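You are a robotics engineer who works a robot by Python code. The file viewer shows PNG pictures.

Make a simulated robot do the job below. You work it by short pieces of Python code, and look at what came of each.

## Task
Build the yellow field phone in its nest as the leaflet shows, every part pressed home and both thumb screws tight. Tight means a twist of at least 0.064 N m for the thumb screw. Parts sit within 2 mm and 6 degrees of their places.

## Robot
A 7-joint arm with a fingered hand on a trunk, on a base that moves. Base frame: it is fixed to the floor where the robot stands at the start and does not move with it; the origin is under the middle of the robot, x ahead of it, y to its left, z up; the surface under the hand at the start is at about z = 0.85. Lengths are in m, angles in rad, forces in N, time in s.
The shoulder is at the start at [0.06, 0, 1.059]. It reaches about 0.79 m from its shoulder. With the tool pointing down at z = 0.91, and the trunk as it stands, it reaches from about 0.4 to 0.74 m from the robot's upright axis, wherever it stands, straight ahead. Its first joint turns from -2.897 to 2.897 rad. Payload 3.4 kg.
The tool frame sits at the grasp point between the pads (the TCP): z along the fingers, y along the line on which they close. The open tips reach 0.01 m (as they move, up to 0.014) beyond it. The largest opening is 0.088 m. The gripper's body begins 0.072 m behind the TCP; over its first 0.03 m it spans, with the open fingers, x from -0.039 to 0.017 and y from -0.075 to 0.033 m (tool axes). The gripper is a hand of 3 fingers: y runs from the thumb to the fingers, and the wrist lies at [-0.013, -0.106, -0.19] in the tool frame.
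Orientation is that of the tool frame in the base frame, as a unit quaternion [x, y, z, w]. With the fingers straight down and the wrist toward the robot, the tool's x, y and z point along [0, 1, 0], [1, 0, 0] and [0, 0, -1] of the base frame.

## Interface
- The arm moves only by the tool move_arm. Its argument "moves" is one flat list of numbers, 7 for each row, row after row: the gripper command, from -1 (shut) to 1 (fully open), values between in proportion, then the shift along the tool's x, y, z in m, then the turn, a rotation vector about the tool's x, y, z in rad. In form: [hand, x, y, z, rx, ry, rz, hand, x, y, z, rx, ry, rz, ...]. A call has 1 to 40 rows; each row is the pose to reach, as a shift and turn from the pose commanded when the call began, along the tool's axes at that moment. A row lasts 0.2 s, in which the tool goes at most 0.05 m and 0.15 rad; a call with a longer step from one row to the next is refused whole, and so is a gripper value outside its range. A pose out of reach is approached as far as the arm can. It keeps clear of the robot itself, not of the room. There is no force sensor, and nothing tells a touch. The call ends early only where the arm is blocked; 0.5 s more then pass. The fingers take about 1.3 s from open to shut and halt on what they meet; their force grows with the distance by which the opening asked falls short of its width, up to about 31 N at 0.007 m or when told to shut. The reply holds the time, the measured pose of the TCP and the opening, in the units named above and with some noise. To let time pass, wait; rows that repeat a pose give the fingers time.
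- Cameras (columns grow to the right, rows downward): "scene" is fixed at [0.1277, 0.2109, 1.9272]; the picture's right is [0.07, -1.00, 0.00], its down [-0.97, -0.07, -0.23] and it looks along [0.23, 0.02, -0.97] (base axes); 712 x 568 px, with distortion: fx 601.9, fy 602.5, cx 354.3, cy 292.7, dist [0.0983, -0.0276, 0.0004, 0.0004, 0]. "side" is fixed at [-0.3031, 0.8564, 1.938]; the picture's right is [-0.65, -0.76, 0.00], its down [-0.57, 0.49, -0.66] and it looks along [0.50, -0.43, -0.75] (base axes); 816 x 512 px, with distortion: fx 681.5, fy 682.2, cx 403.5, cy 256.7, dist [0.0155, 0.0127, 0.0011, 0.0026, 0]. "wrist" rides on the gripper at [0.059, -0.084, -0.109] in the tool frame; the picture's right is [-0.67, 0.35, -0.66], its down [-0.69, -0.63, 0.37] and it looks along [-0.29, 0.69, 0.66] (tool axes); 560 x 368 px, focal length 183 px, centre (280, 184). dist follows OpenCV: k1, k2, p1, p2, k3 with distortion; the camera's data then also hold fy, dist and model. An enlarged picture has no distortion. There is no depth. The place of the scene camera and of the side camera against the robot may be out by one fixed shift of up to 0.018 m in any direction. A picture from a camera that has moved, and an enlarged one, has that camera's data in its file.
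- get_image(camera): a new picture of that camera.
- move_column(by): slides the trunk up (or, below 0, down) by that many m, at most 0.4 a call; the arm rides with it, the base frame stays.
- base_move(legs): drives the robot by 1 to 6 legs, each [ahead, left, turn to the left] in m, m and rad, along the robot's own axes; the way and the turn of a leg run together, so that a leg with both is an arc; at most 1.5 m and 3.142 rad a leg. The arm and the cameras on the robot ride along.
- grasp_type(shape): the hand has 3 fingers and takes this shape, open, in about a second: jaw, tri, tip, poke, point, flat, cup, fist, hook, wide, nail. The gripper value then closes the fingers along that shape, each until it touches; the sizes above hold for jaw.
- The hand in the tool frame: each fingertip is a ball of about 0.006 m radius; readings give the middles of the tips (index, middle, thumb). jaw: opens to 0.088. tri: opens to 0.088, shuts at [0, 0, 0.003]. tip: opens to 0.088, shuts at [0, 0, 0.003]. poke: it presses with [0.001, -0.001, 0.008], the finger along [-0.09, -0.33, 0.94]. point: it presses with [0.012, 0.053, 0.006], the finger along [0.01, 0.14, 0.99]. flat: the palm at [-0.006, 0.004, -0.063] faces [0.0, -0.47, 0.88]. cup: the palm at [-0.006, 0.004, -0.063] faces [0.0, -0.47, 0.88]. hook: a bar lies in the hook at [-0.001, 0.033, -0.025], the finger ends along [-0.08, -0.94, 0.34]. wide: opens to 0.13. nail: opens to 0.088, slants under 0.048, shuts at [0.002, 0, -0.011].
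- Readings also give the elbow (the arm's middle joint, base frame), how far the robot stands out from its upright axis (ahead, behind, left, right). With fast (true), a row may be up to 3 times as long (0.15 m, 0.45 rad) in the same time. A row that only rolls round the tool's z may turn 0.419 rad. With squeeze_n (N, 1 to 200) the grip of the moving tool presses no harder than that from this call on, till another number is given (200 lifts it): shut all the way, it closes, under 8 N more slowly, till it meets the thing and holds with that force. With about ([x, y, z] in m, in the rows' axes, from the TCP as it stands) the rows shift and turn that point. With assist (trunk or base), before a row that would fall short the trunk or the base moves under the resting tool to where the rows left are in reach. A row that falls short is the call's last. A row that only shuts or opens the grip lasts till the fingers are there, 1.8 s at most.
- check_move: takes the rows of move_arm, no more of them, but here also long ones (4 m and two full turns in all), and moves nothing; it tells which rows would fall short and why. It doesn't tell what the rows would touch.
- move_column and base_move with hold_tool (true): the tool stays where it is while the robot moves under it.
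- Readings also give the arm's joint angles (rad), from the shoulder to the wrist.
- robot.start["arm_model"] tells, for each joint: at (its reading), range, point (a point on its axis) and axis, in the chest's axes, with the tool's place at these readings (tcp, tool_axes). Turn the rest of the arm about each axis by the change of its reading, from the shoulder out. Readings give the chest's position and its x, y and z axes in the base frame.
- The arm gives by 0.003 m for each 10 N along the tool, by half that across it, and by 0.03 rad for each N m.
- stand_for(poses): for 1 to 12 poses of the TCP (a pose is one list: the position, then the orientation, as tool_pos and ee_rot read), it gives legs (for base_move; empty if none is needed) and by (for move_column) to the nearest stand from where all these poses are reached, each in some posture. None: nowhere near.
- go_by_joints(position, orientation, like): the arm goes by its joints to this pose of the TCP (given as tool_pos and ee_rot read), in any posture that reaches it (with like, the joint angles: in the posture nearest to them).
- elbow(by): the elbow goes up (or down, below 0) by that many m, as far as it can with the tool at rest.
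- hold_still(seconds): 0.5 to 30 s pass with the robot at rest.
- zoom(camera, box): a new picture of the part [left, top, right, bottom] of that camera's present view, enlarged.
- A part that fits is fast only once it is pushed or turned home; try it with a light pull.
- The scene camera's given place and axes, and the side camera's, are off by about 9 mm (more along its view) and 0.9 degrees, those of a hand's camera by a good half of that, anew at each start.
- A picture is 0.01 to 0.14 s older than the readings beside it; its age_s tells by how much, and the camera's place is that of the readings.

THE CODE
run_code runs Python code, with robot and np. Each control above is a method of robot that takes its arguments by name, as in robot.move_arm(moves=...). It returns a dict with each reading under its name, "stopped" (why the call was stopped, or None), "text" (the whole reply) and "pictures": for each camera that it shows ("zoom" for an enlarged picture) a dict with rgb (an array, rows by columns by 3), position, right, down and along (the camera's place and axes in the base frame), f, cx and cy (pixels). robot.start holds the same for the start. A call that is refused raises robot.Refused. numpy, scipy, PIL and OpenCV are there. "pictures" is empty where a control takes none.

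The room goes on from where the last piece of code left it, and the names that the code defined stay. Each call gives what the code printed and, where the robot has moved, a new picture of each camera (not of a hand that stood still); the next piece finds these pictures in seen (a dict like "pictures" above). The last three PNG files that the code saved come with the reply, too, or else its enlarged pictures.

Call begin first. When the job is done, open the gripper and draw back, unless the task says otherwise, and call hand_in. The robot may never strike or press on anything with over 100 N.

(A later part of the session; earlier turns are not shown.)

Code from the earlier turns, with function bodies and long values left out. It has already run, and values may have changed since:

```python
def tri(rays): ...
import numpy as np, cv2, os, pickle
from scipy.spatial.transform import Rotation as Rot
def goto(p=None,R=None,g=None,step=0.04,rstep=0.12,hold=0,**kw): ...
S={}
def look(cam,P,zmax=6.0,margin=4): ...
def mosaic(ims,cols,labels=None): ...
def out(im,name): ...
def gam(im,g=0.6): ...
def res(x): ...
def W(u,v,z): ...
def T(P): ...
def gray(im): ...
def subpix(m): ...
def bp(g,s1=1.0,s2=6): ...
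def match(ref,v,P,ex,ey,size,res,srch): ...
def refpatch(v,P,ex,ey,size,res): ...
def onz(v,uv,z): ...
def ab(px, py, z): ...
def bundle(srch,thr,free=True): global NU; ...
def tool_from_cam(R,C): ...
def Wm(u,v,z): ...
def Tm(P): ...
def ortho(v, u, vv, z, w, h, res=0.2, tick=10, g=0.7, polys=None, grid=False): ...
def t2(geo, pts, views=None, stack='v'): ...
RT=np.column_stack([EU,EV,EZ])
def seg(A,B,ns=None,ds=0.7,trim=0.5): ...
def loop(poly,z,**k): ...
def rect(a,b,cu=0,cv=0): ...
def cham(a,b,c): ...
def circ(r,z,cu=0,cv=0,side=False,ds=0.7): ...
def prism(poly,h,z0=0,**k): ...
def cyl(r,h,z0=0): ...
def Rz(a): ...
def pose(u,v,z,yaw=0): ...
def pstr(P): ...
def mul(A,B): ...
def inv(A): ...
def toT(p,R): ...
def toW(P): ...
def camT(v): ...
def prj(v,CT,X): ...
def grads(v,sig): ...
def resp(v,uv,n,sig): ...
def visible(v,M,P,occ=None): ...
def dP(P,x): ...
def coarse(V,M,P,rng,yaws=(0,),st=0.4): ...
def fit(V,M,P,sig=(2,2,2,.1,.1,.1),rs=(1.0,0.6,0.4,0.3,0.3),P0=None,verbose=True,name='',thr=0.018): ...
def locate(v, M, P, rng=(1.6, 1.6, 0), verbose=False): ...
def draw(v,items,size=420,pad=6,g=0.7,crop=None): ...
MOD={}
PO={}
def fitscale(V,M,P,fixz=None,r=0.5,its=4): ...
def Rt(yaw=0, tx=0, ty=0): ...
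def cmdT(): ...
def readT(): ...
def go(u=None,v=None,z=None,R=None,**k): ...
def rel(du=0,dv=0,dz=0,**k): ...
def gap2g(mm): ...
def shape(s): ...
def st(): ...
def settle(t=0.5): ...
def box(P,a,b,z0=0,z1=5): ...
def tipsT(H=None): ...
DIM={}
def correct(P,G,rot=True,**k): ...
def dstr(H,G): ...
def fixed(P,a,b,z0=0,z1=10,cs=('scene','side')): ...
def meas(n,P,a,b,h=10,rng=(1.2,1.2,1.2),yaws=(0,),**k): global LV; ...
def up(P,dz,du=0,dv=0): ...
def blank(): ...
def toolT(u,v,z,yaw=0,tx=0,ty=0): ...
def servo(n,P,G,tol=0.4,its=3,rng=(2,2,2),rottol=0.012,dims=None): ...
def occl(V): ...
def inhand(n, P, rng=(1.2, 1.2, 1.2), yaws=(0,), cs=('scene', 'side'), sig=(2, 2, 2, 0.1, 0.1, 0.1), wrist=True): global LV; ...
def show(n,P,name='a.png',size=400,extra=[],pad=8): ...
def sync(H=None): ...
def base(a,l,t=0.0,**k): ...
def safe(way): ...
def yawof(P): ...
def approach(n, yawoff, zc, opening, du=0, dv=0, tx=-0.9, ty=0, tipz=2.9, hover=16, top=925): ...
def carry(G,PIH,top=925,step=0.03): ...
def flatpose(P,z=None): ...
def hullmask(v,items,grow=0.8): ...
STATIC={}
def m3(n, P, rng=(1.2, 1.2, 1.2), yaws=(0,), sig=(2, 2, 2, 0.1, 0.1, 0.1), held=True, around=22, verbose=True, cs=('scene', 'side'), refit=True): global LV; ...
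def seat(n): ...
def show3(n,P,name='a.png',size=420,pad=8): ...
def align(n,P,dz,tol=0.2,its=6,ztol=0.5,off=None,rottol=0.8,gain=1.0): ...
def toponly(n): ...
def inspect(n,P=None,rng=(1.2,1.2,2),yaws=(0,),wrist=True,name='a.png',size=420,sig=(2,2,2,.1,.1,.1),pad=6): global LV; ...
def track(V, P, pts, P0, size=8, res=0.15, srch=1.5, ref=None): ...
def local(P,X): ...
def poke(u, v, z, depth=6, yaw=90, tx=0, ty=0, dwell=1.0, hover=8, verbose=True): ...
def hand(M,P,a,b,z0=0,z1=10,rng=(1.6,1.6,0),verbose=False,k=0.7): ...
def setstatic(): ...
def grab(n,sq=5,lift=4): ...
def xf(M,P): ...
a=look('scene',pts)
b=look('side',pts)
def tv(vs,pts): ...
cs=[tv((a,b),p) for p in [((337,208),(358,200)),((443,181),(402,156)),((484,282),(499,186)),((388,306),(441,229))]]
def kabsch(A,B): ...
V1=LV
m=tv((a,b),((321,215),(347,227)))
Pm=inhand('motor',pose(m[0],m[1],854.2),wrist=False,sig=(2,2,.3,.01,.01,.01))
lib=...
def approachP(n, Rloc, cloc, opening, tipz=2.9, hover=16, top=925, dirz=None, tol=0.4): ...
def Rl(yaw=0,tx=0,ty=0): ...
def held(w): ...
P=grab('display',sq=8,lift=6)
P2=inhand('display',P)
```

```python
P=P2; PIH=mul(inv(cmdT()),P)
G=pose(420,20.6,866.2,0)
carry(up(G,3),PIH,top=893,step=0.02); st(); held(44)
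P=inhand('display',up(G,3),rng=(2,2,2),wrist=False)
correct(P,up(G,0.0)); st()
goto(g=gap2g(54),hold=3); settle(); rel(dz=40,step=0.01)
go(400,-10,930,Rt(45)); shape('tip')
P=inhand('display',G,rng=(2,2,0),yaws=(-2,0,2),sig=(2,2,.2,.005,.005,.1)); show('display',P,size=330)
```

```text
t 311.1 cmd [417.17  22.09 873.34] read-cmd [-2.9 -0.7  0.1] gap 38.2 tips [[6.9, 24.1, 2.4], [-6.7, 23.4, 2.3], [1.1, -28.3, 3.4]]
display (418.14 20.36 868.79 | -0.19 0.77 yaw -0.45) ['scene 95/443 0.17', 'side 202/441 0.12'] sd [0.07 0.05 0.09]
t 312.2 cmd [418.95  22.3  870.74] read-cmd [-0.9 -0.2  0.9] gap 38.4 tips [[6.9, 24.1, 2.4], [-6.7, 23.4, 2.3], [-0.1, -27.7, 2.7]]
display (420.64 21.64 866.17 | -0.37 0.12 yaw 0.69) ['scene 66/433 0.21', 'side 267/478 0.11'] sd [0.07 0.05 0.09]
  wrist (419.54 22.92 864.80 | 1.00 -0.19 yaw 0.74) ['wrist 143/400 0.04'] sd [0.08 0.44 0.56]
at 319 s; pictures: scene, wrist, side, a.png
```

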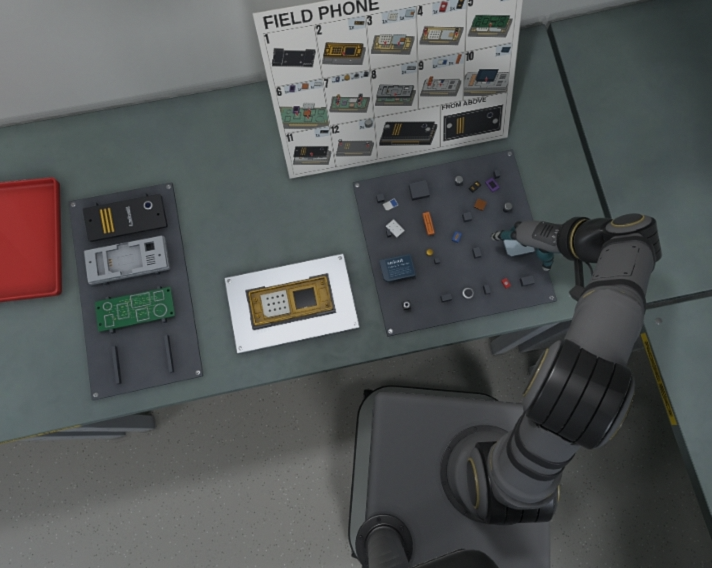

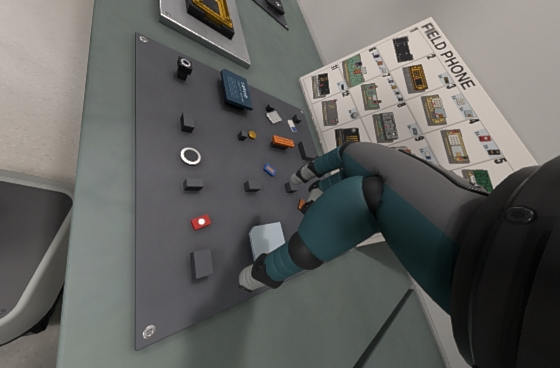

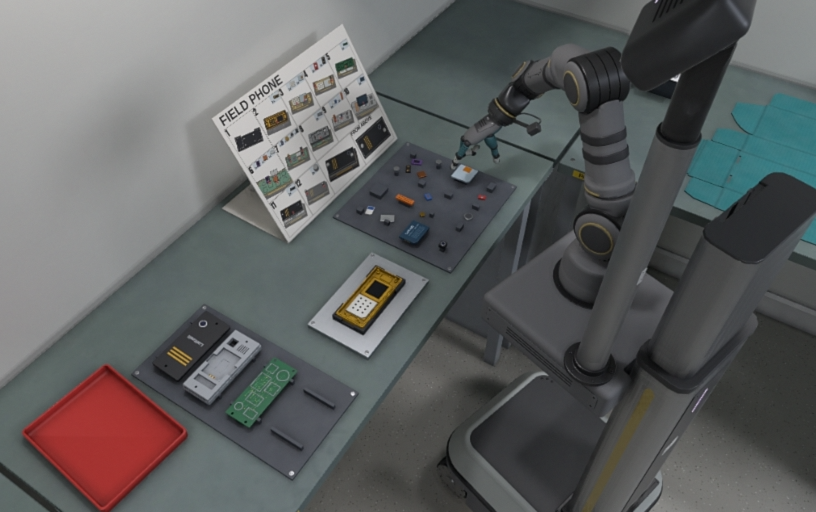

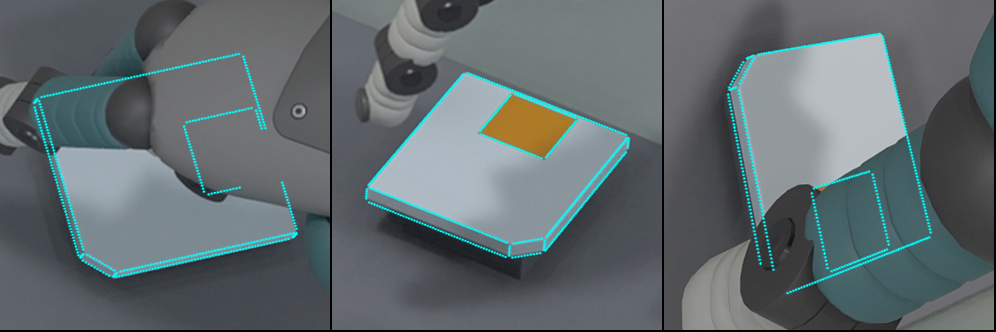

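```python
PO['display']=flatpose(P,866.2)
v=approachP('display',Rl(90,-1.8),(0,0,2.6),56)
P=grab('display',sq=3); print([local(P,t).round(1) for t in tipsT()[::2]])
settle(4.0); P=inhand('display',P); print([local(P,t).round(1) for t in tipsT()[::2]]); st()
```

```text
servo 0 d=[ 0.27 -0.17  0.02] rot(mrad)=[-7.5  2.3 -2.6]
servo 3 d=[-0.23  0.06  0.16] rot(mrad)=[-8.4  4.2 -1.2]
t 329.3 cmd [420.63  21.83 872.35] read-cmd [-0.8  0.4 -1.5] gap 55.8 tips [[-0.3, 34.1, 2.8], [-7.9, -2.5, -39.3], [-0.2, -35.2, 3.1]]
t 331.0 cmd [420.63  21.83 872.35] read-cmd [-0.8  0.4 -1.5] gap 44.4 tips [[-0.1, 27.3, 3.1], [-8.5, -3.1, -45.0], [-0.3, -30.5, 2.2]]
t 332.4 cmd [420.63  21.83 876.35] read-cmd [-0.7  1.3  0.1] gap 44.4 tips [[-0.1, 27.3, 3.1], [-8.5, -3.1, -45.0], [-0.3, -30.5, 2.2]]
display (420.35 21.17 870.91 | -1.04 1.30 yaw 1.02) ['scene 164/427 0.08', 'side 184/442 0.11'] sd [0.06 0.04 0.1 ]
  wrist (419.80 21.34 869.56 | 0.18 -0.63 yaw 0.49) ['wrist 224/439 0.09'] sd [0.2  0.11 0.23]
[array([-27.9,   2.2,   2.8]), array([29.9,  1.9,  3.1])]
display (420.38 21.16 870.83 | -1.13 1.27 yaw 1.04) ['scene 160/426 0.08', 'side 189/442 0.10'] sd [0.06 0.04 0.1 ]
  wrist (419.80 21.34 869.56 | 0.21 -0.65 yaw 0.49) ['wrist 229/440 0.09'] sd [0.2  0.11 0.23]
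[array([-27.8,   2.2,   2.9]), array([30. ,  1.7,  3.1])]
t 336.4 cmd [420.63  21.83 876.35] read-cmd [-0.7  1.2  0.1] gap 44.4 tips [[-0.1, 27.3, 3.1], [-8.5, -3.1, -45.0], [-0.3, -30.5, 2.2]]
at 336 s; pictures: scene, wrist, side, a.png
```

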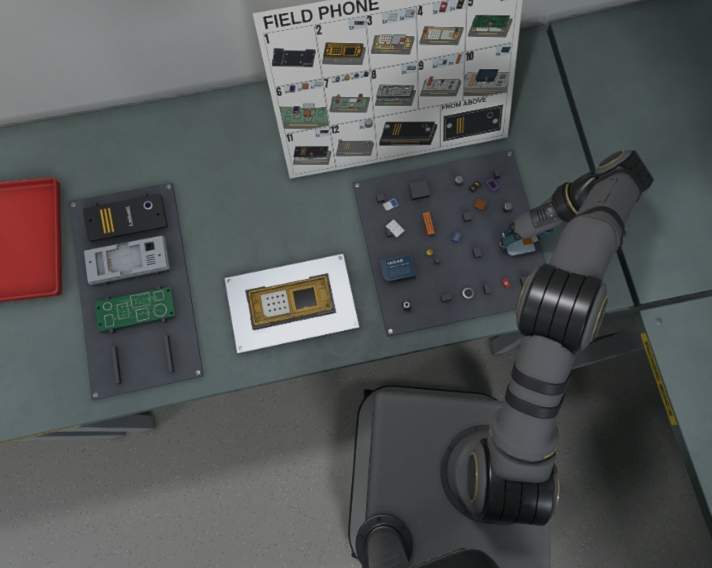

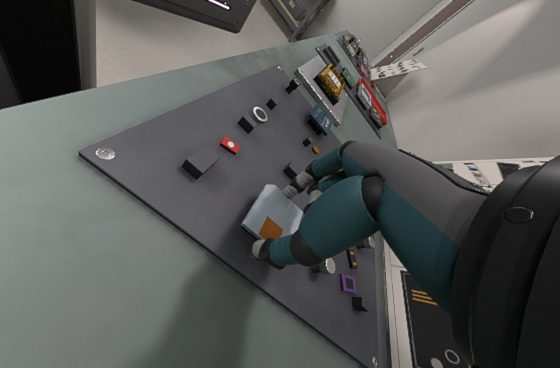

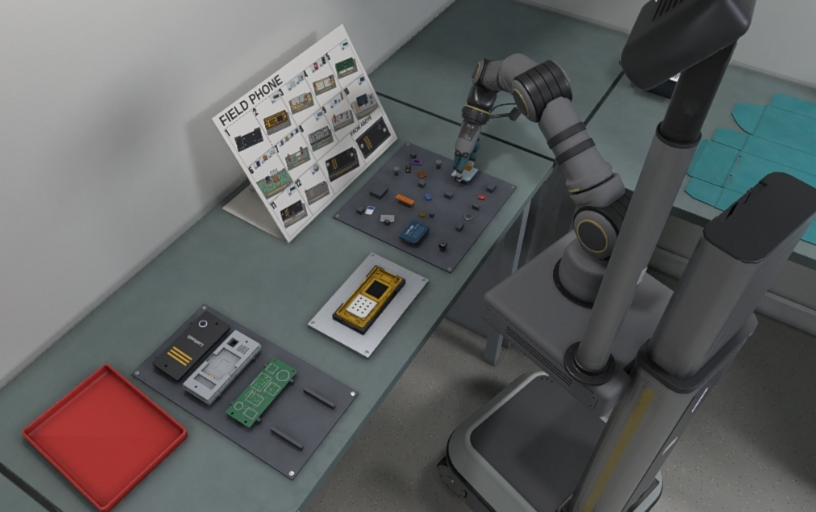

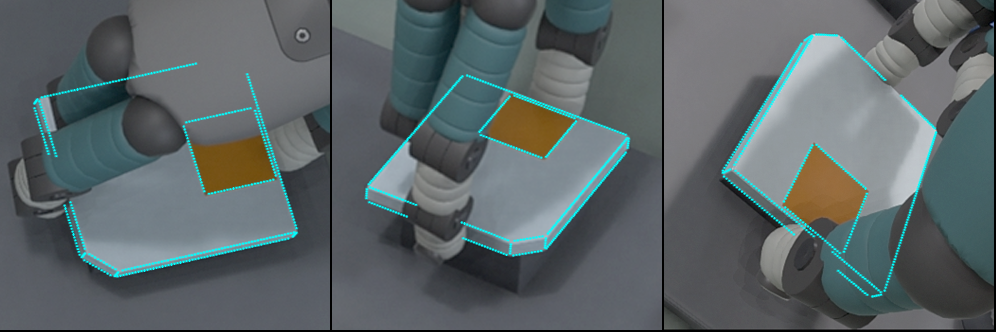

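```python
P=(Rot.from_euler('xyz',[-0.3,0.2,0.7],degrees=True).as_matrix(),P[1])
PIH=mul(inv(cmdT()),P); G=seat('display'); carry(up(G,14),PIH,top=896,step=0.02); st(); held(48)
P=m3('display',up(G,14),rng=(2,2,2),yaws=(-1,0,1))
P=align('display',P,8.3,tol=0.4,its=3); st()
show3('display',P)
```

```text
t 344.2 cmd [ 23.74   1.15 890.84] read-cmd [0.6 0.5 0.6] gap 0.0 tips [[1.1, 1.4, 3.0], [-7.8, -3.8, -43.7], [0.0, -5.7, 2.5]]
Traceback (most recent call last):
  File "code51", line 3, in <module>
    PIH=mul(inv(cmdT()),P); G=seat('display'); carry(up(G,14),PIH,top=896,step=0.02); st(); held(48)
                                                                                            ~~~~^^^^
RuntimeError: lost the part, gap 0.0
at 344 s; pictures: scene, wrist, side
```

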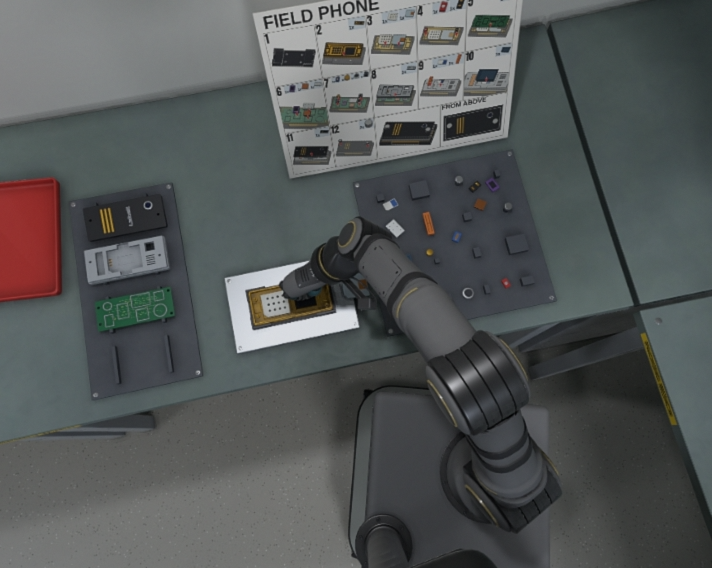

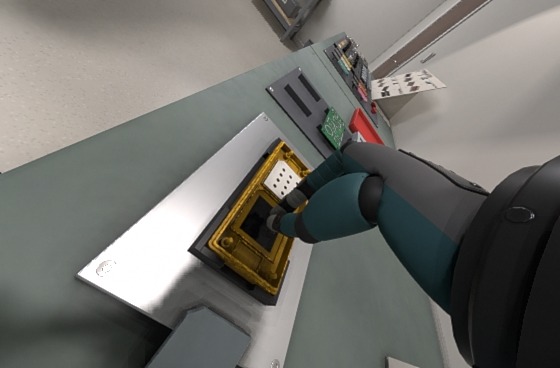

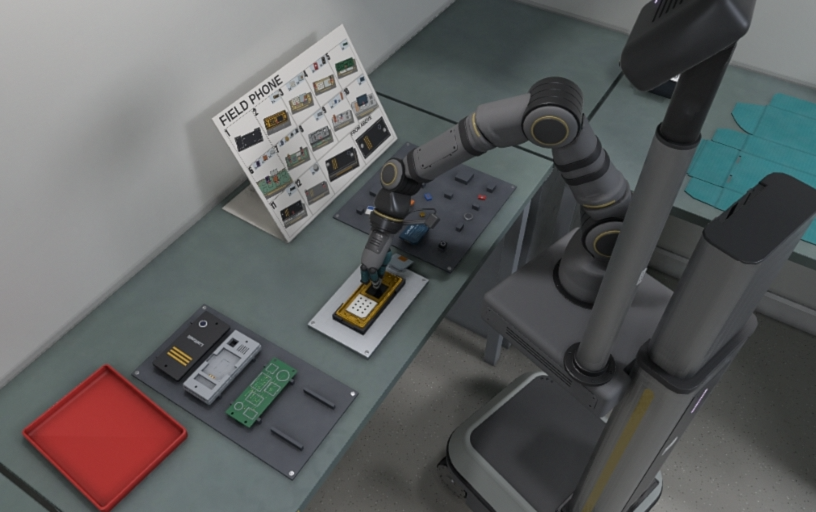

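```python
goto(g=0.0,hold=1); rel(dz=50,step=0.015); go(300,-20,960,Rt(30)); settle()
pts=[Wm(u,v,860) for u in (60,250) for v in (-75,90)]
a=look('scene',pts); b=look('side',pts)
out(gam(a.rgb,0.7),'a.png'); out(gam(b.rgb,0.7),'b.png')
```

```text
at 350 s; pictures: scene, wrist, side, a.png, b.png
```

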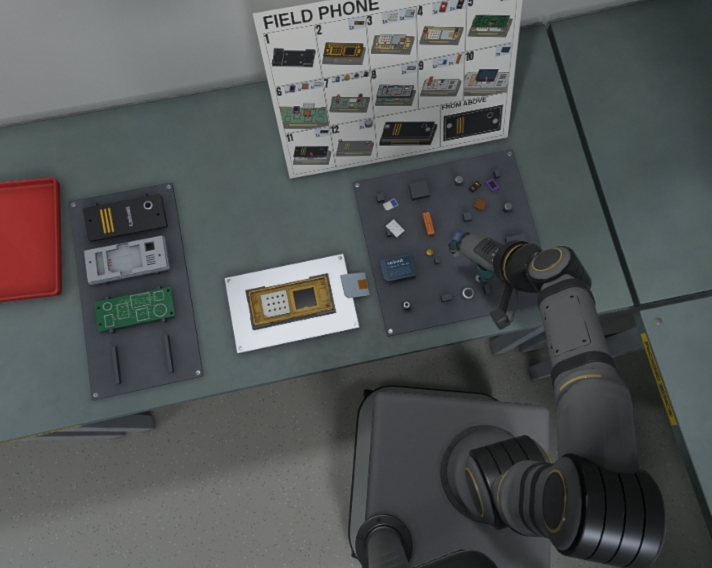

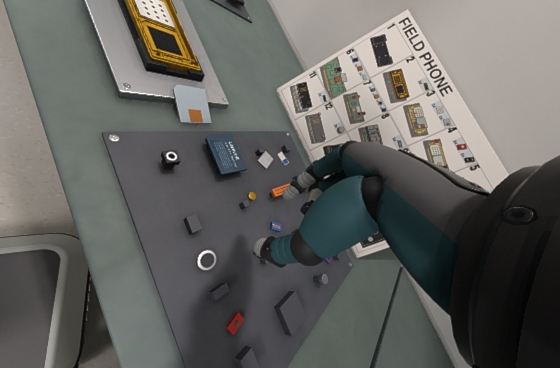

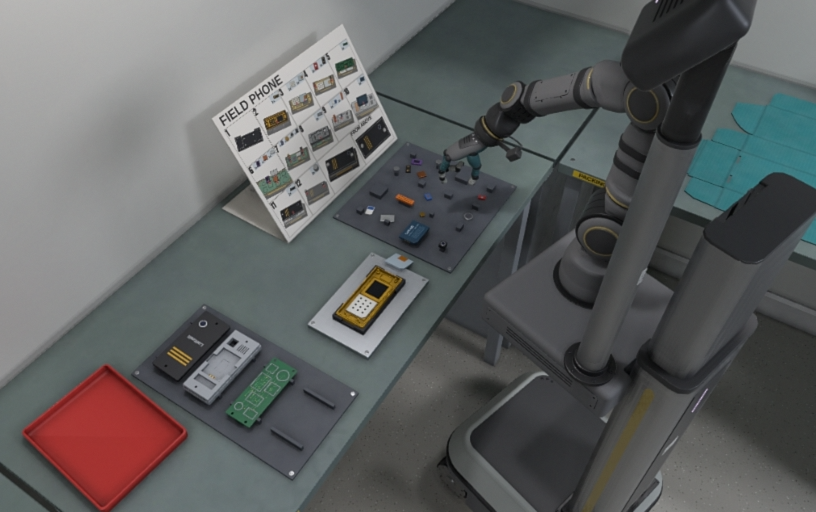

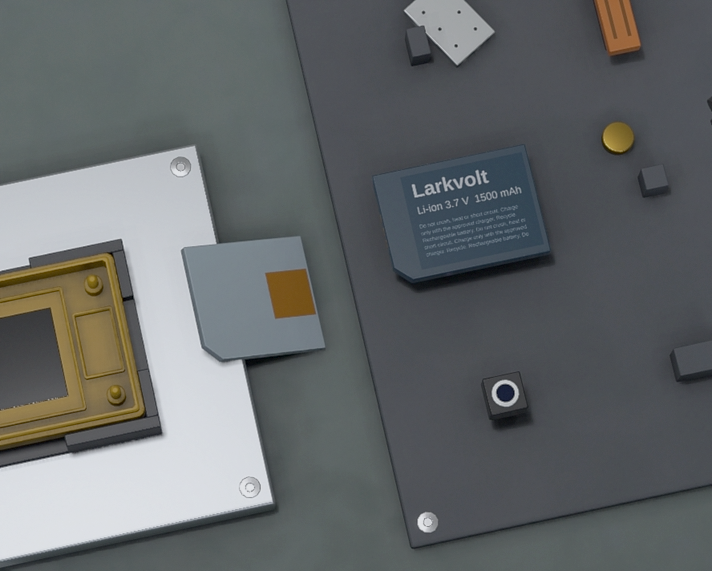

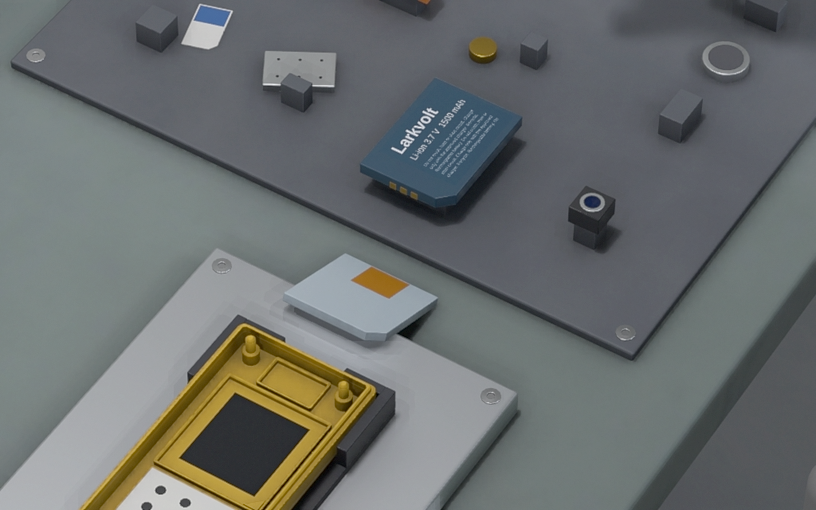

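```python
cs=[tv((a,b),p) for p in [((183,247),(284,295)),((301,236),(346,254)),((326,348),(438,298)),((220,359),(366,333))]]
P=kabsch([(-24,22,4.4),(24,22,4.4),(24,-22,4.4),(-18,-22,4.4)],cs); print(pstr(P))
P=inhand('display',P,rng=(1.2,1.2,1.6),yaws=(-1,0,1),wrist=False); PO['display']=P
print((P[0]@np.array([[1.5,-27,2.2],[1.5,27,2.2],[24,0,0]]).T).T+P[1])
show('display',P,size=400)
```

```text
(115.98 8.61 856.46 | 0.25 20.82 yaw -2.00)
display (116.09 7.52 858.09 | 0.24 22.96 yaw 0.26) ['scene 265/478 0.10', 'side 244/478 0.11'] sd [0.03 0.03 0.07]
[[118.4062 -19.4783 859.4294]
 [118.2468  34.5211 859.638 ]
 [138.1854   7.6217 848.7307]]
at 350 s; pictures: a.png
```

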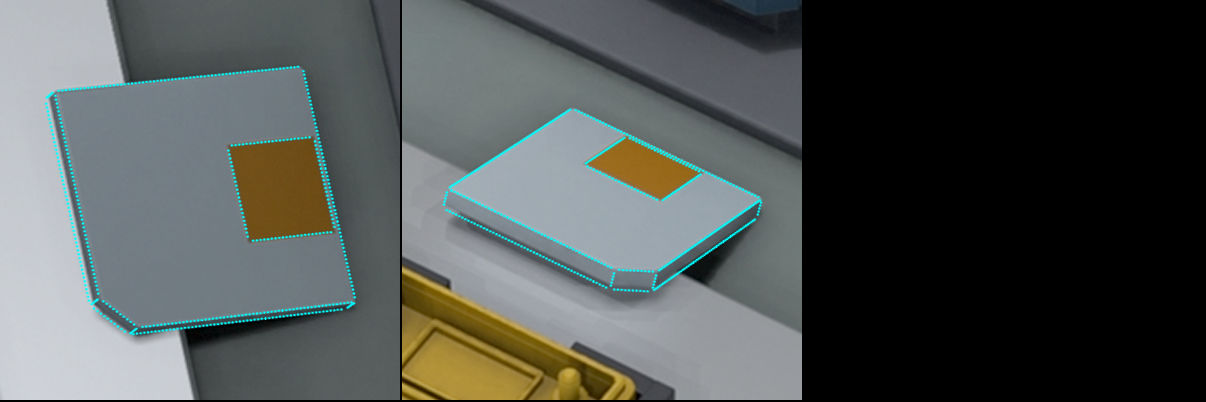

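```python
Rloc=PO['display'][0].T@Rl(0.3,-0.9)
v=approachP('display',Rloc,(1.0,0,2.0),52)
P=grab('display',sq=8,lift=4); print([local(P,t).round(1) for t in tipsT()[::2]])
lib=r'''
def pih(n,Q,rng=(0.8,0.8,0.8)):
    # the part's pose in the tool frame, from the wrist picture alone (Q: guess in the tool frame)
    a,b,h=DIM[n]; P=mul(readT(),Q); w=occl([look('wrist',box(P,a+6,b+6,-3,h))])[0]; H=toT(*tool_from_cam(*w.pose())); P=mul(H,Q)
    P=fit([w],MOD[n],coarse([w],MOD[n],P,rng),sig=(1,1,1,.05,.05,.05),verbose=False); w.Q=P
    global LW; LW=w
    return mul(inv(H),P)
def dq(A,B): return 'shift %s turn %s'%((B[1]-A[1]).round(2),np.degrees(Rot.from_matrix(B[0]@A[0].T).as_rotvec()).round(1))
'''
open('/workdir/lib8.py','a').write(lib); exec(lib)
Q0=pih('display',mul(inv(readT()),P)); Q=Q0
for k in range(2):
    rel(dv=40,step=0.02); rel(dv=-40,step=0.02); settle(); Q1=pih('display',Q); print(dq(Q,Q1)); Q=Q1; st()
```

```text
servo 1 d=[-0.14 -0.6   0.56] rot(mrad)=[-2.   2.8 -2.5]
servo 3 d=[0.43 0.01 0.09] rot(mrad)=[ 0.5  3.1 -0.9]
t 358.9 cmd [117.13   7.17 862.25] read-cmd [ 0.5  0.3 -0.2] gap 51.0 tips [[-0.2, 31.5, 3.0], [-8.3, -2.9, -40.4], [0.1, -32.6, 3.4]]
t 360.8 cmd [117.13   7.17 862.25] read-cmd [ 0.5  0.4 -0.1] gap 37.4 tips [[-0.4, 24.9, 3.3], [-7.4, -3.2, -48.0], [0.6, -27.0, 2.1]]
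t 362.1 cmd [117.13   7.17 866.25] read-cmd [ 0.9  0.9 -0.9] gap 37.9 tips [[-0.4, 24.9, 3.3], [-8.0, -2.2, -49.8], [0.6, -27.0, 2.1]]
display (116.04 7.05 860.97 | -1.12 21.87 yaw -0.43) ['scene 73/431 0.18', 'side 179/427 0.12'] sd [0.06 0.06 0.09]
  wrist (117.13 6.77 861.60 | -0.72 22.45 yaw 0.02) ['wrist 194/442 0.06'] sd [0.18 0.29 0.36]
[array([ 1.4, 25.9,  2.5]), array([  0.9, -26. ,   1.9])]
shift [ 0.31 -0.36 -0.54] turn [ 0.1  0.1 -0.1]
t 364.6 cmd [117.13   7.17 866.25] read-cmd [0.8 0.2 0.2] gap 37.9 tips [[-0.4, 24.9, 3.3], [-8.0, -2.2, -49.8], [0.6, -27.0, 2.1]]
shift [ 0.01 -0.24  0.43] turn [-0.5 -0.  -1.8]
t 366.9 cmd [117.13   7.17 866.25] read-cmd [ 0.8  1.5 -1. ] gap 38.2 tips [[1.5, 24.4, 3.7], [-8.0, -2.2, -49.8], [-1.1, -26.6, 3.6]]
at 367 s; pictures: scene, wrist, side, a.png
```

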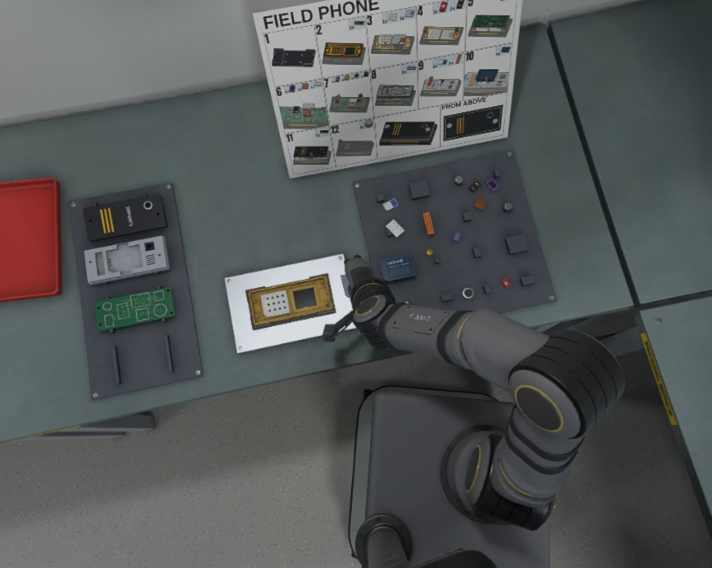

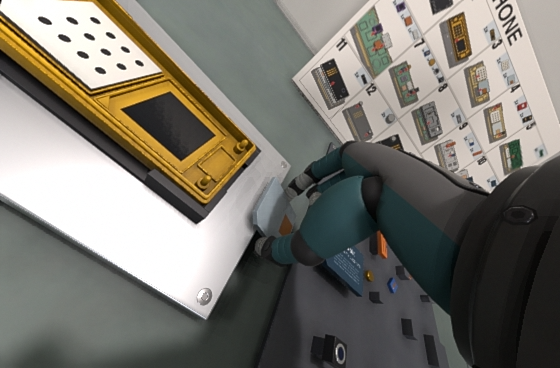

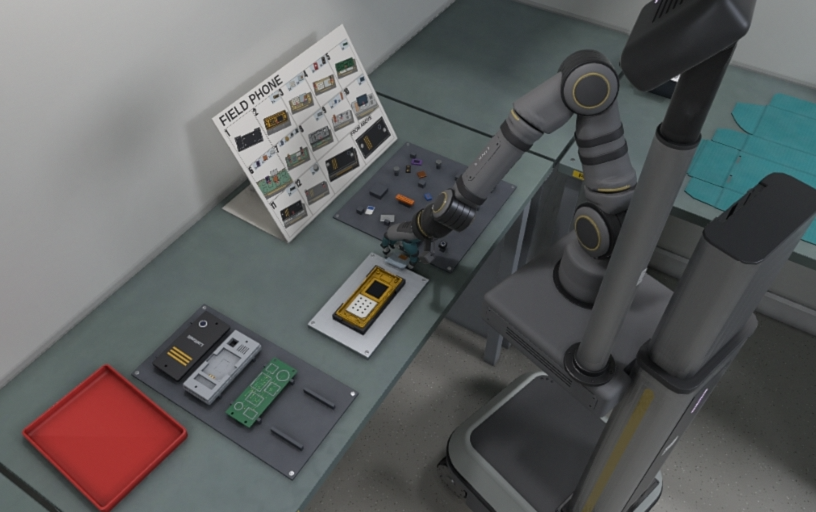

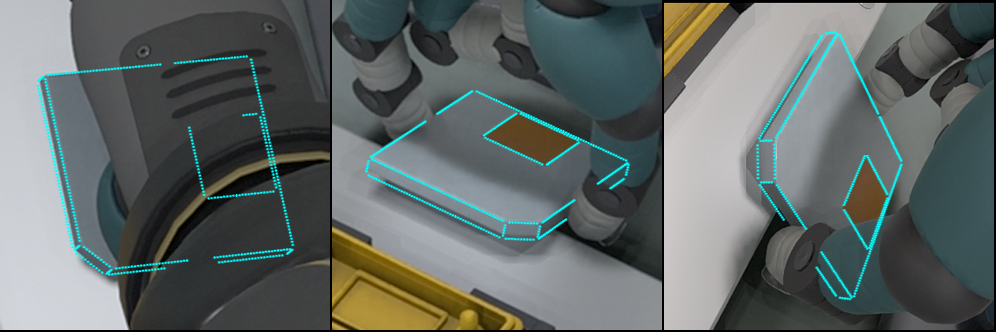

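```python
rel(dz=2,step=0.002); settle(); Q=pih('display',Q); print(pstr(Q))
for stp in (0.005,0.02,0.02):
    rel(dv=50,step=stp); rel(dv=-50,step=stp); settle(); Q1=pih('display',Q); print(stp,dq(Q,Q1)); Q=Q1; st(); held(44)
    Pp=mul(readT(),Q); zz=[local(Pp,t).round(1) for t in tipsT()[::2]]; print(zz)
    if max(z[2] for z in zz)>3.8: break
out(draw(LW,[(MOD['display'],LW.Q)],size=500,pad=10),'a.png')
```

```text
(2.78 -1.29 4.49 | 179.32 -22.79 yaw 179.57)
0.005 shift [ 0.21 -0.3  -0.39] turn [0.1 0.1 0. ]
t 373.5 cmd [117.13   7.17 868.25] read-cmd [-1.4 -0.6  0.7] gap 37.7 tips [[0.5, 23.9, 3.6], [-8.0, -2.2, -49.8], [0.0, -26.8, 3.1]]
[array([ 2.2, 25.5,  1.8]), array([  2.2, -25.3,   1.7])]
0.02 shift [-0.25  0.09 -0.19] turn [ 0.  -0.2  0.3]
t 376.4 cmd [117.13   7.17 868.25] read-cmd [-0.4  0.8 -0.9] gap 38.0 tips [[-0.8, 24.4, 2.7], [-8.0, -2.2, -49.8], [-0.2, -26.8, 3.0]]
[array([ 2.8, 25.9,  2.8]), array([  2.4, -25.3,   1.6])]
0.02 shift [ 0.18 -0.24 -0.35] turn [ 0.1  0.1 -0. ]
t 379.3 cmd [117.13   7.17 868.25] read-cmd [-1.3  0.4 -0.1] gap 38.0 tips [[-0.8, 24.4, 2.7], [-8.0, -2.2, -49.8], [-0.2, -26.8, 3.0]]
[array([ 3.1, 26.1,  2.6]), array([  2.7, -25.1,   1.3])]
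at 379 s; pictures: scene, wrist, side, a.png
```

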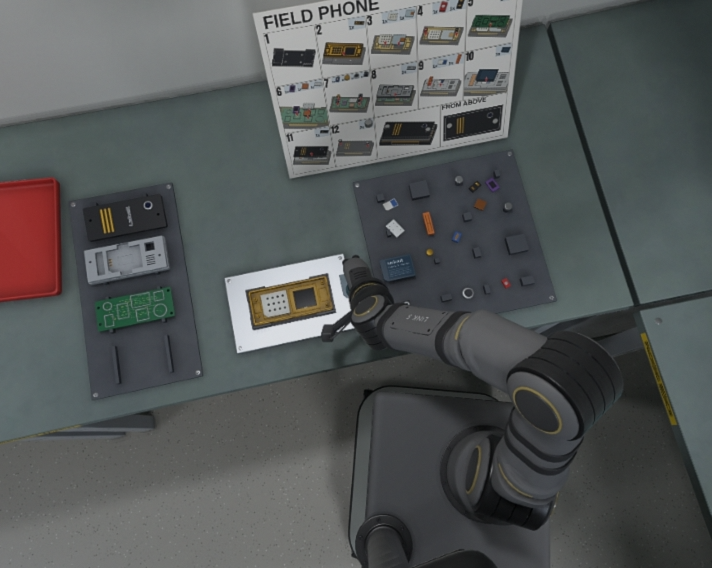

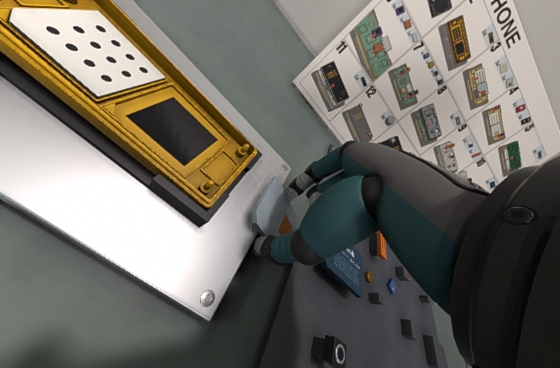

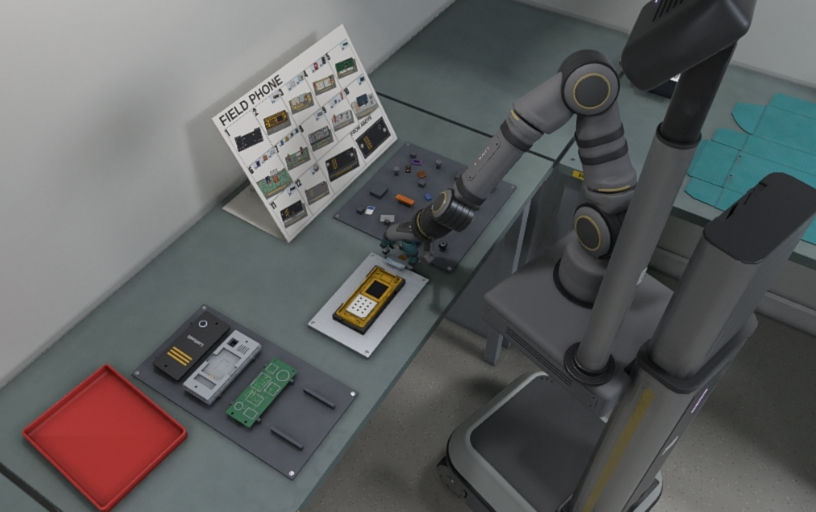

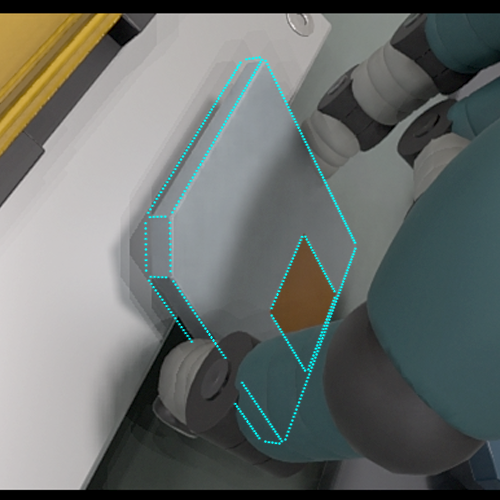

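```python
lib=r'''
def Ry(a): return Rot.from_euler('y',a,degrees=True).as_matrix()
def Rx(a): return Rot.from_euler('x',a,degrees=True).as_matrix()
def tilted(R,pt,at): return R,np.array(at,float)-R@np.array(pt,float)
def where(n,P,pts): 
    E=mul(inv(seat(n)),P); return np.array([E[0]@np.array(p,float)+E[1] for p in pts]).round(2)
'''
open('/workdir/lib8.py','a').write(lib); exec(lib)
P=inhand('display',mul(readT(),Q),wrist=False); P=(mul(readT(),Q)[0],P[1]); PIH=mul(inv(cmdT()),P)
OFF=tilted(Ry(37),(24,0,0),(22.9,0,0)); G=mul(up(seat('display'),7),OFF)
carry(G,PIH,top=906,step=0.012); st(); held(44)
P=m3('display',G,rng=(2,2,2),yaws=(-1,0,1)); print(where('display',P,[(24,-22,0),(24,22,0)]))
show3('display',P)
```

```text
display (114.72 6.94 863.17 | -0.10 21.99 yaw 0.13) ['scene 88/426 0.13', 'side 171/424 0.13'] sd [0.05 0.06 0.08]
t 384.0 cmd [ 30.82   0.68 897.09] read-cmd [-0.1 -1.1  1.9] gap 38.0 tips [[-0.8, 24.4, 2.7], [-8.0, -2.2, -49.8], [-0.2, -26.8, 3.0]]
display off seat (4.56 -0.77 23.05 | -0.92 36.92 yaw -0.82) abs (28.28 -0.30 894.35 | -0.93 36.93 yaw -0.92) ['scene 166/410 0.07', 'side 188/404 0.14', 'wrist 52/432 0.23'] sd [0.03 0.05 0.06]
[[ 23.64 -23.04   8.91]
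 [ 23.85  20.96   8.35]]
at 384 s; pictures: scene, wrist, side, a.png
```

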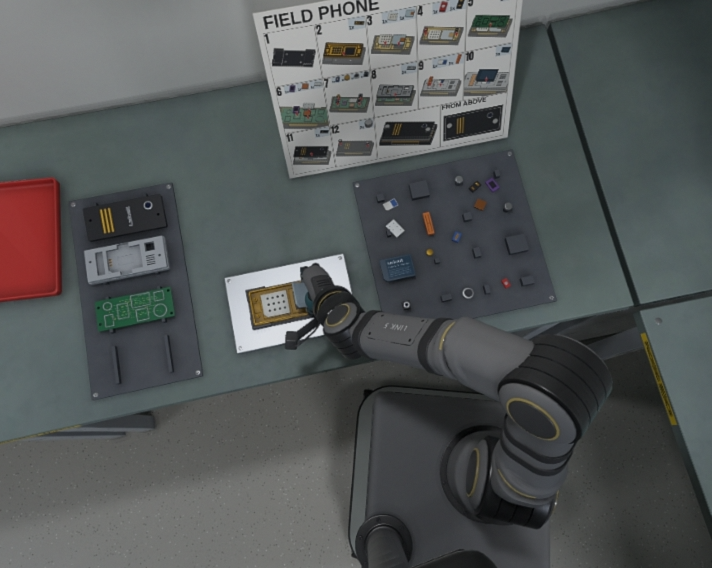

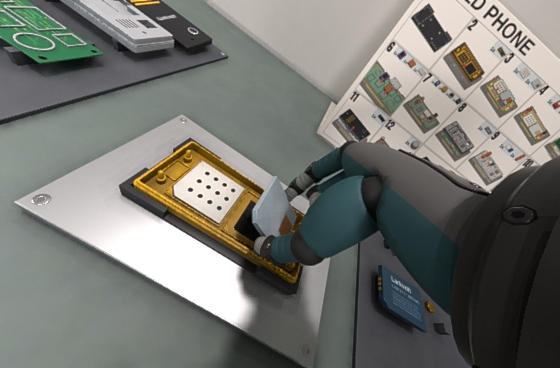

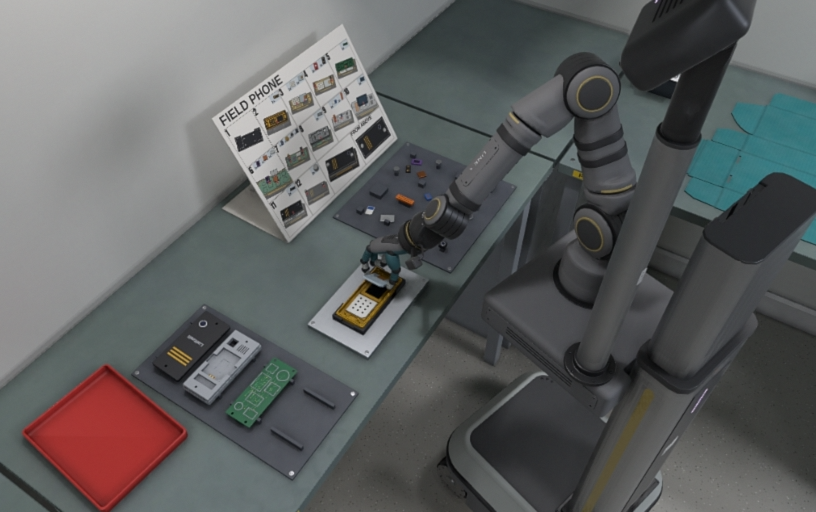

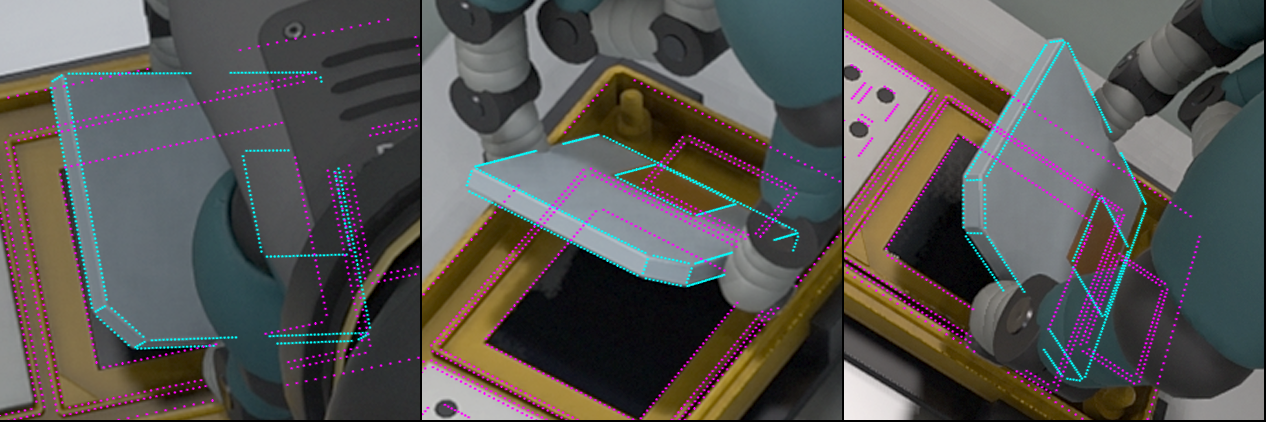

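```python
src=open('/workdir/lib8.py').read().replace("held=True,around=22","held=True,around=None").replace("a,b,h=DIM[n]; F=fixed(P,a,b,0,h,cs); w=look('wrist',box(P,a+around,b+around,-4,h)); LV=F+[w]",
 "a,b,h=DIM[n]; F=fixed(P,a,b,0,h,cs); around=around or STATIC.get('around',40); w=look('wrist',box(P,a+4,b+4,-2,h)+box(seat(n),a+around,min(b+around,62),-2,4)); LV=F+[w]")
open('/workdir/lib8.py','w').write(src); _s=dict(STATIC); exec(src); STATIC.update(_s); STATIC['around']=70
keep=~((abs(MOD['housing'][:,0]+28)<24)&(abs(MOD['housing'][:,1])<22))
STATIC['M']=np.vstack([MOD['housing'][keep],MOD['rims']])
P=m3('display',P); print(dstr(LV[2].H,readT()))
P=align('display',P,3.2,off=OFF,tol=0.25,its=5,rottol=0.5,ztol=0.5); st(); print(where('display',P,[(24,-22,0),(24,22,0)]))
show3('display',P)
```

```text
display off seat (4.46 -0.61 22.96 | -0.47 36.98 yaw -0.48) abs (28.27 -0.13 894.26 | -0.47 36.98 yaw -0.58) ['scene 157/407 0.08', 'side 189/403 0.13', 'wrist 116/431 0.10'] sd [0.03 0.05 0.06]
d=[0.19 1.36 0.96] rot(mrad)=[-0.5  2.3 -1.9]
display off seat (2.94 -0.67 17.66 | -0.41 37.09 yaw -0.36) abs (26.91 -0.05 888.95 | -0.41 37.09 yaw -0.36) ['scene 144/414 0.09', 'side 218/416 0.11', 'wrist 143/438 0.16'] sd [0.03 0.05 0.06]
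display off seat (3.17 -0.12 17.27 | -0.38 36.97 yaw -0.49) abs (27.15 0.45 888.56 | -0.38 36.97 yaw -0.52) ['scene 153/415 0.09', 'side 218/417 0.12', 'wrist 122/438 0.10'] sd [0.03 0.05 0.06]
display off seat (4.45 0.36 17.66 | -0.27 37.21 yaw -0.12) abs (28.41 0.90 888.95 | -0.25 37.21 yaw -0.17) ['scene 145/409 0.09', 'side 223/403 0.12', 'wrist 64/430 0.26'] sd [0.03 0.05 0.06]
display off seat (3.48 0.11 17.16 | -0.67 37.05 yaw -0.56) abs (27.46 0.68 888.45 | -0.66 37.04 yaw -0.58) ['scene 158/415 0.08', 'side 220/415 0.11', 'wrist 89/438 0.28'] sd [0.03 0.05 0.06]
display off seat (4.55 -0.32 17.64 | -0.00 37.31 yaw -0.05) abs (28.53 0.21 888.93 | 0.01 37.31 yaw -0.09) ['scene 158/407 0.07', 'side 218/401 0.12', 'wrist 65/427 0.25'] sd [0.03 0.05 0.06]
t 389.3 cmd [ 30.76   1.54 892.4 ] read-cmd [ 0.8 -0.4  1.5] gap 38.0 tips [[-0.8, 24.4, 2.7], [-8.0, -2.2, -49.8], [-0.2, -26.8, 3.0]]
[[ 23.62 -22.34   3.09]
 [ 23.66  21.66   3.09]]
at 389 s; pictures: scene, wrist, side, a.png
```

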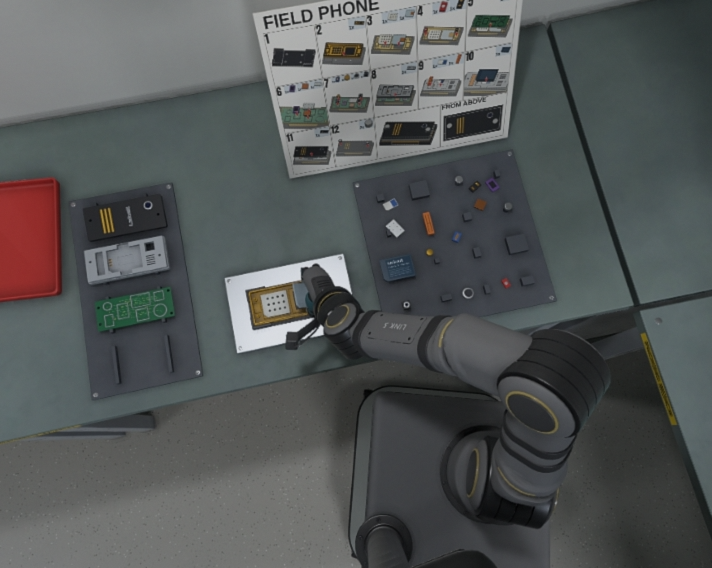

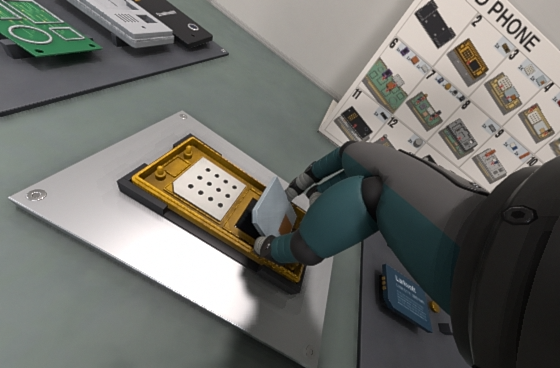

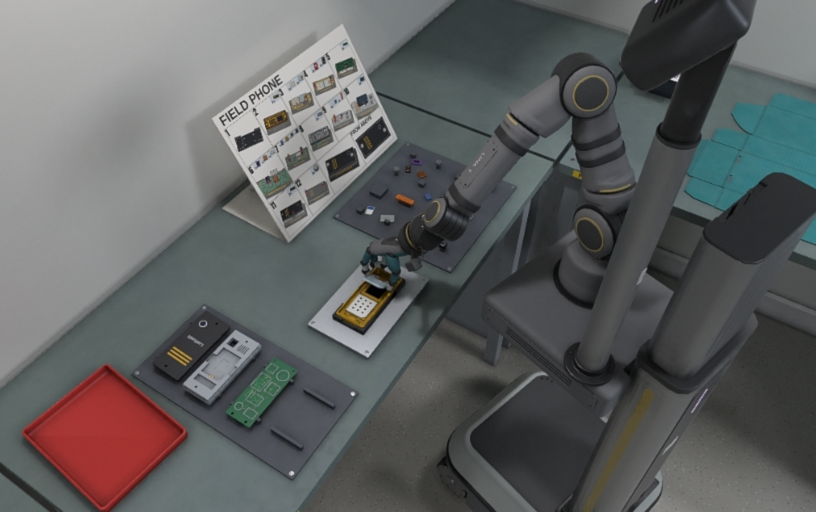

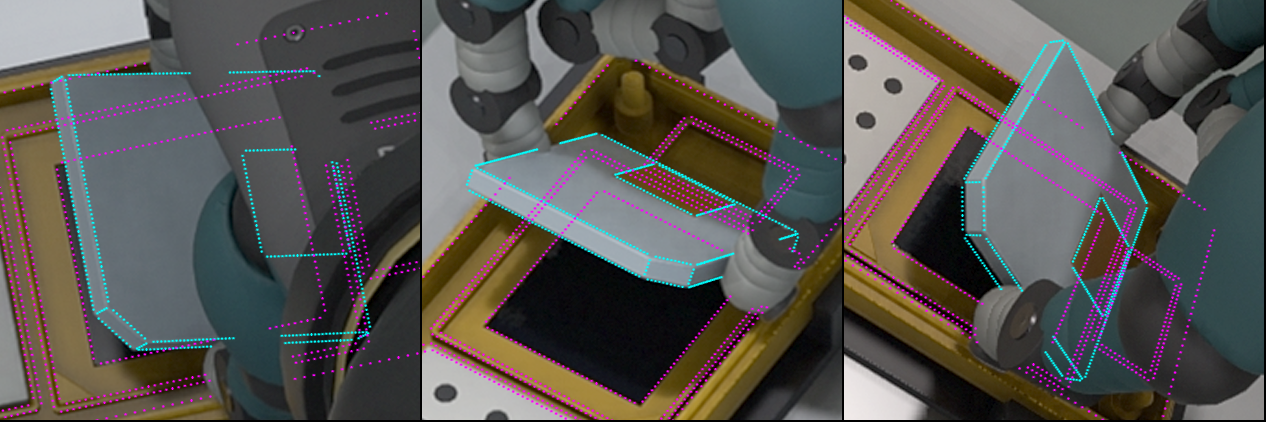

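```python
rel(-0.3,0.25,-2.0,step=0.001); settle(); P=m3('display',up(P,-2)); e=where('display',P,[(24,-22,0),(24,22,0)]); print(e); st()
if abs(e[:,1].mean())<0.45 and e[:,0].max()<24.2 and e[:,0].min()>22 and e[:,2].max()<2.3:
    goto(g=gap2g(48),hold=4); settle(); st()
    rel(dz=20,step=0.005); go(20,50,925,Rt(20),step=0.02); settle()
    P=inspect('display',rng=(2.4,2,2),yaws=(-2,0,2))
else: show3('display',P)
```

```text
display off seat (4.55 0.61 16.14 | -1.01 37.12 yaw -0.85) abs (28.45 0.86 887.43 | -0.99 37.12 yaw -0.86) ['scene 167/416 0.08', 'side 219/419 0.12', 'wrist 90/438 0.28'] sd [0.03 0.05 0.06]
[[ 23.6  -21.68   1.96]
 [ 23.78  22.32   1.35]]
t 390.7 cmd [ 30.46   1.79 890.4 ] read-cmd [0.7 0.5 1.2] gap 38.5 tips [[-0.5, 26.0, 2.8], [-8.0, -2.2, -49.8], [-0.2, -26.8, 3.0]]
t 393.7 cmd [ 30.46   1.79 890.4 ] read-cmd [0.4 0.6 0.5] gap 41.3 tips [[1.4, 24.5, 3.3], [-8.2, -3.3, -42.1], [0.2, -26.4, 2.8]]
display off seat (2.84 2.77 1.25 | 0.48 0.57 yaw 0.33) abs (26.35 3.05 872.56 | 0.49 0.59 yaw 0.39) ['scene 25/338 0.20', 'side 260/338 0.07', 'wrist 169/338 0.15'] sd [0.05 0.04 0.09]
at 397 s; pictures: scene, wrist, side, a.png
```

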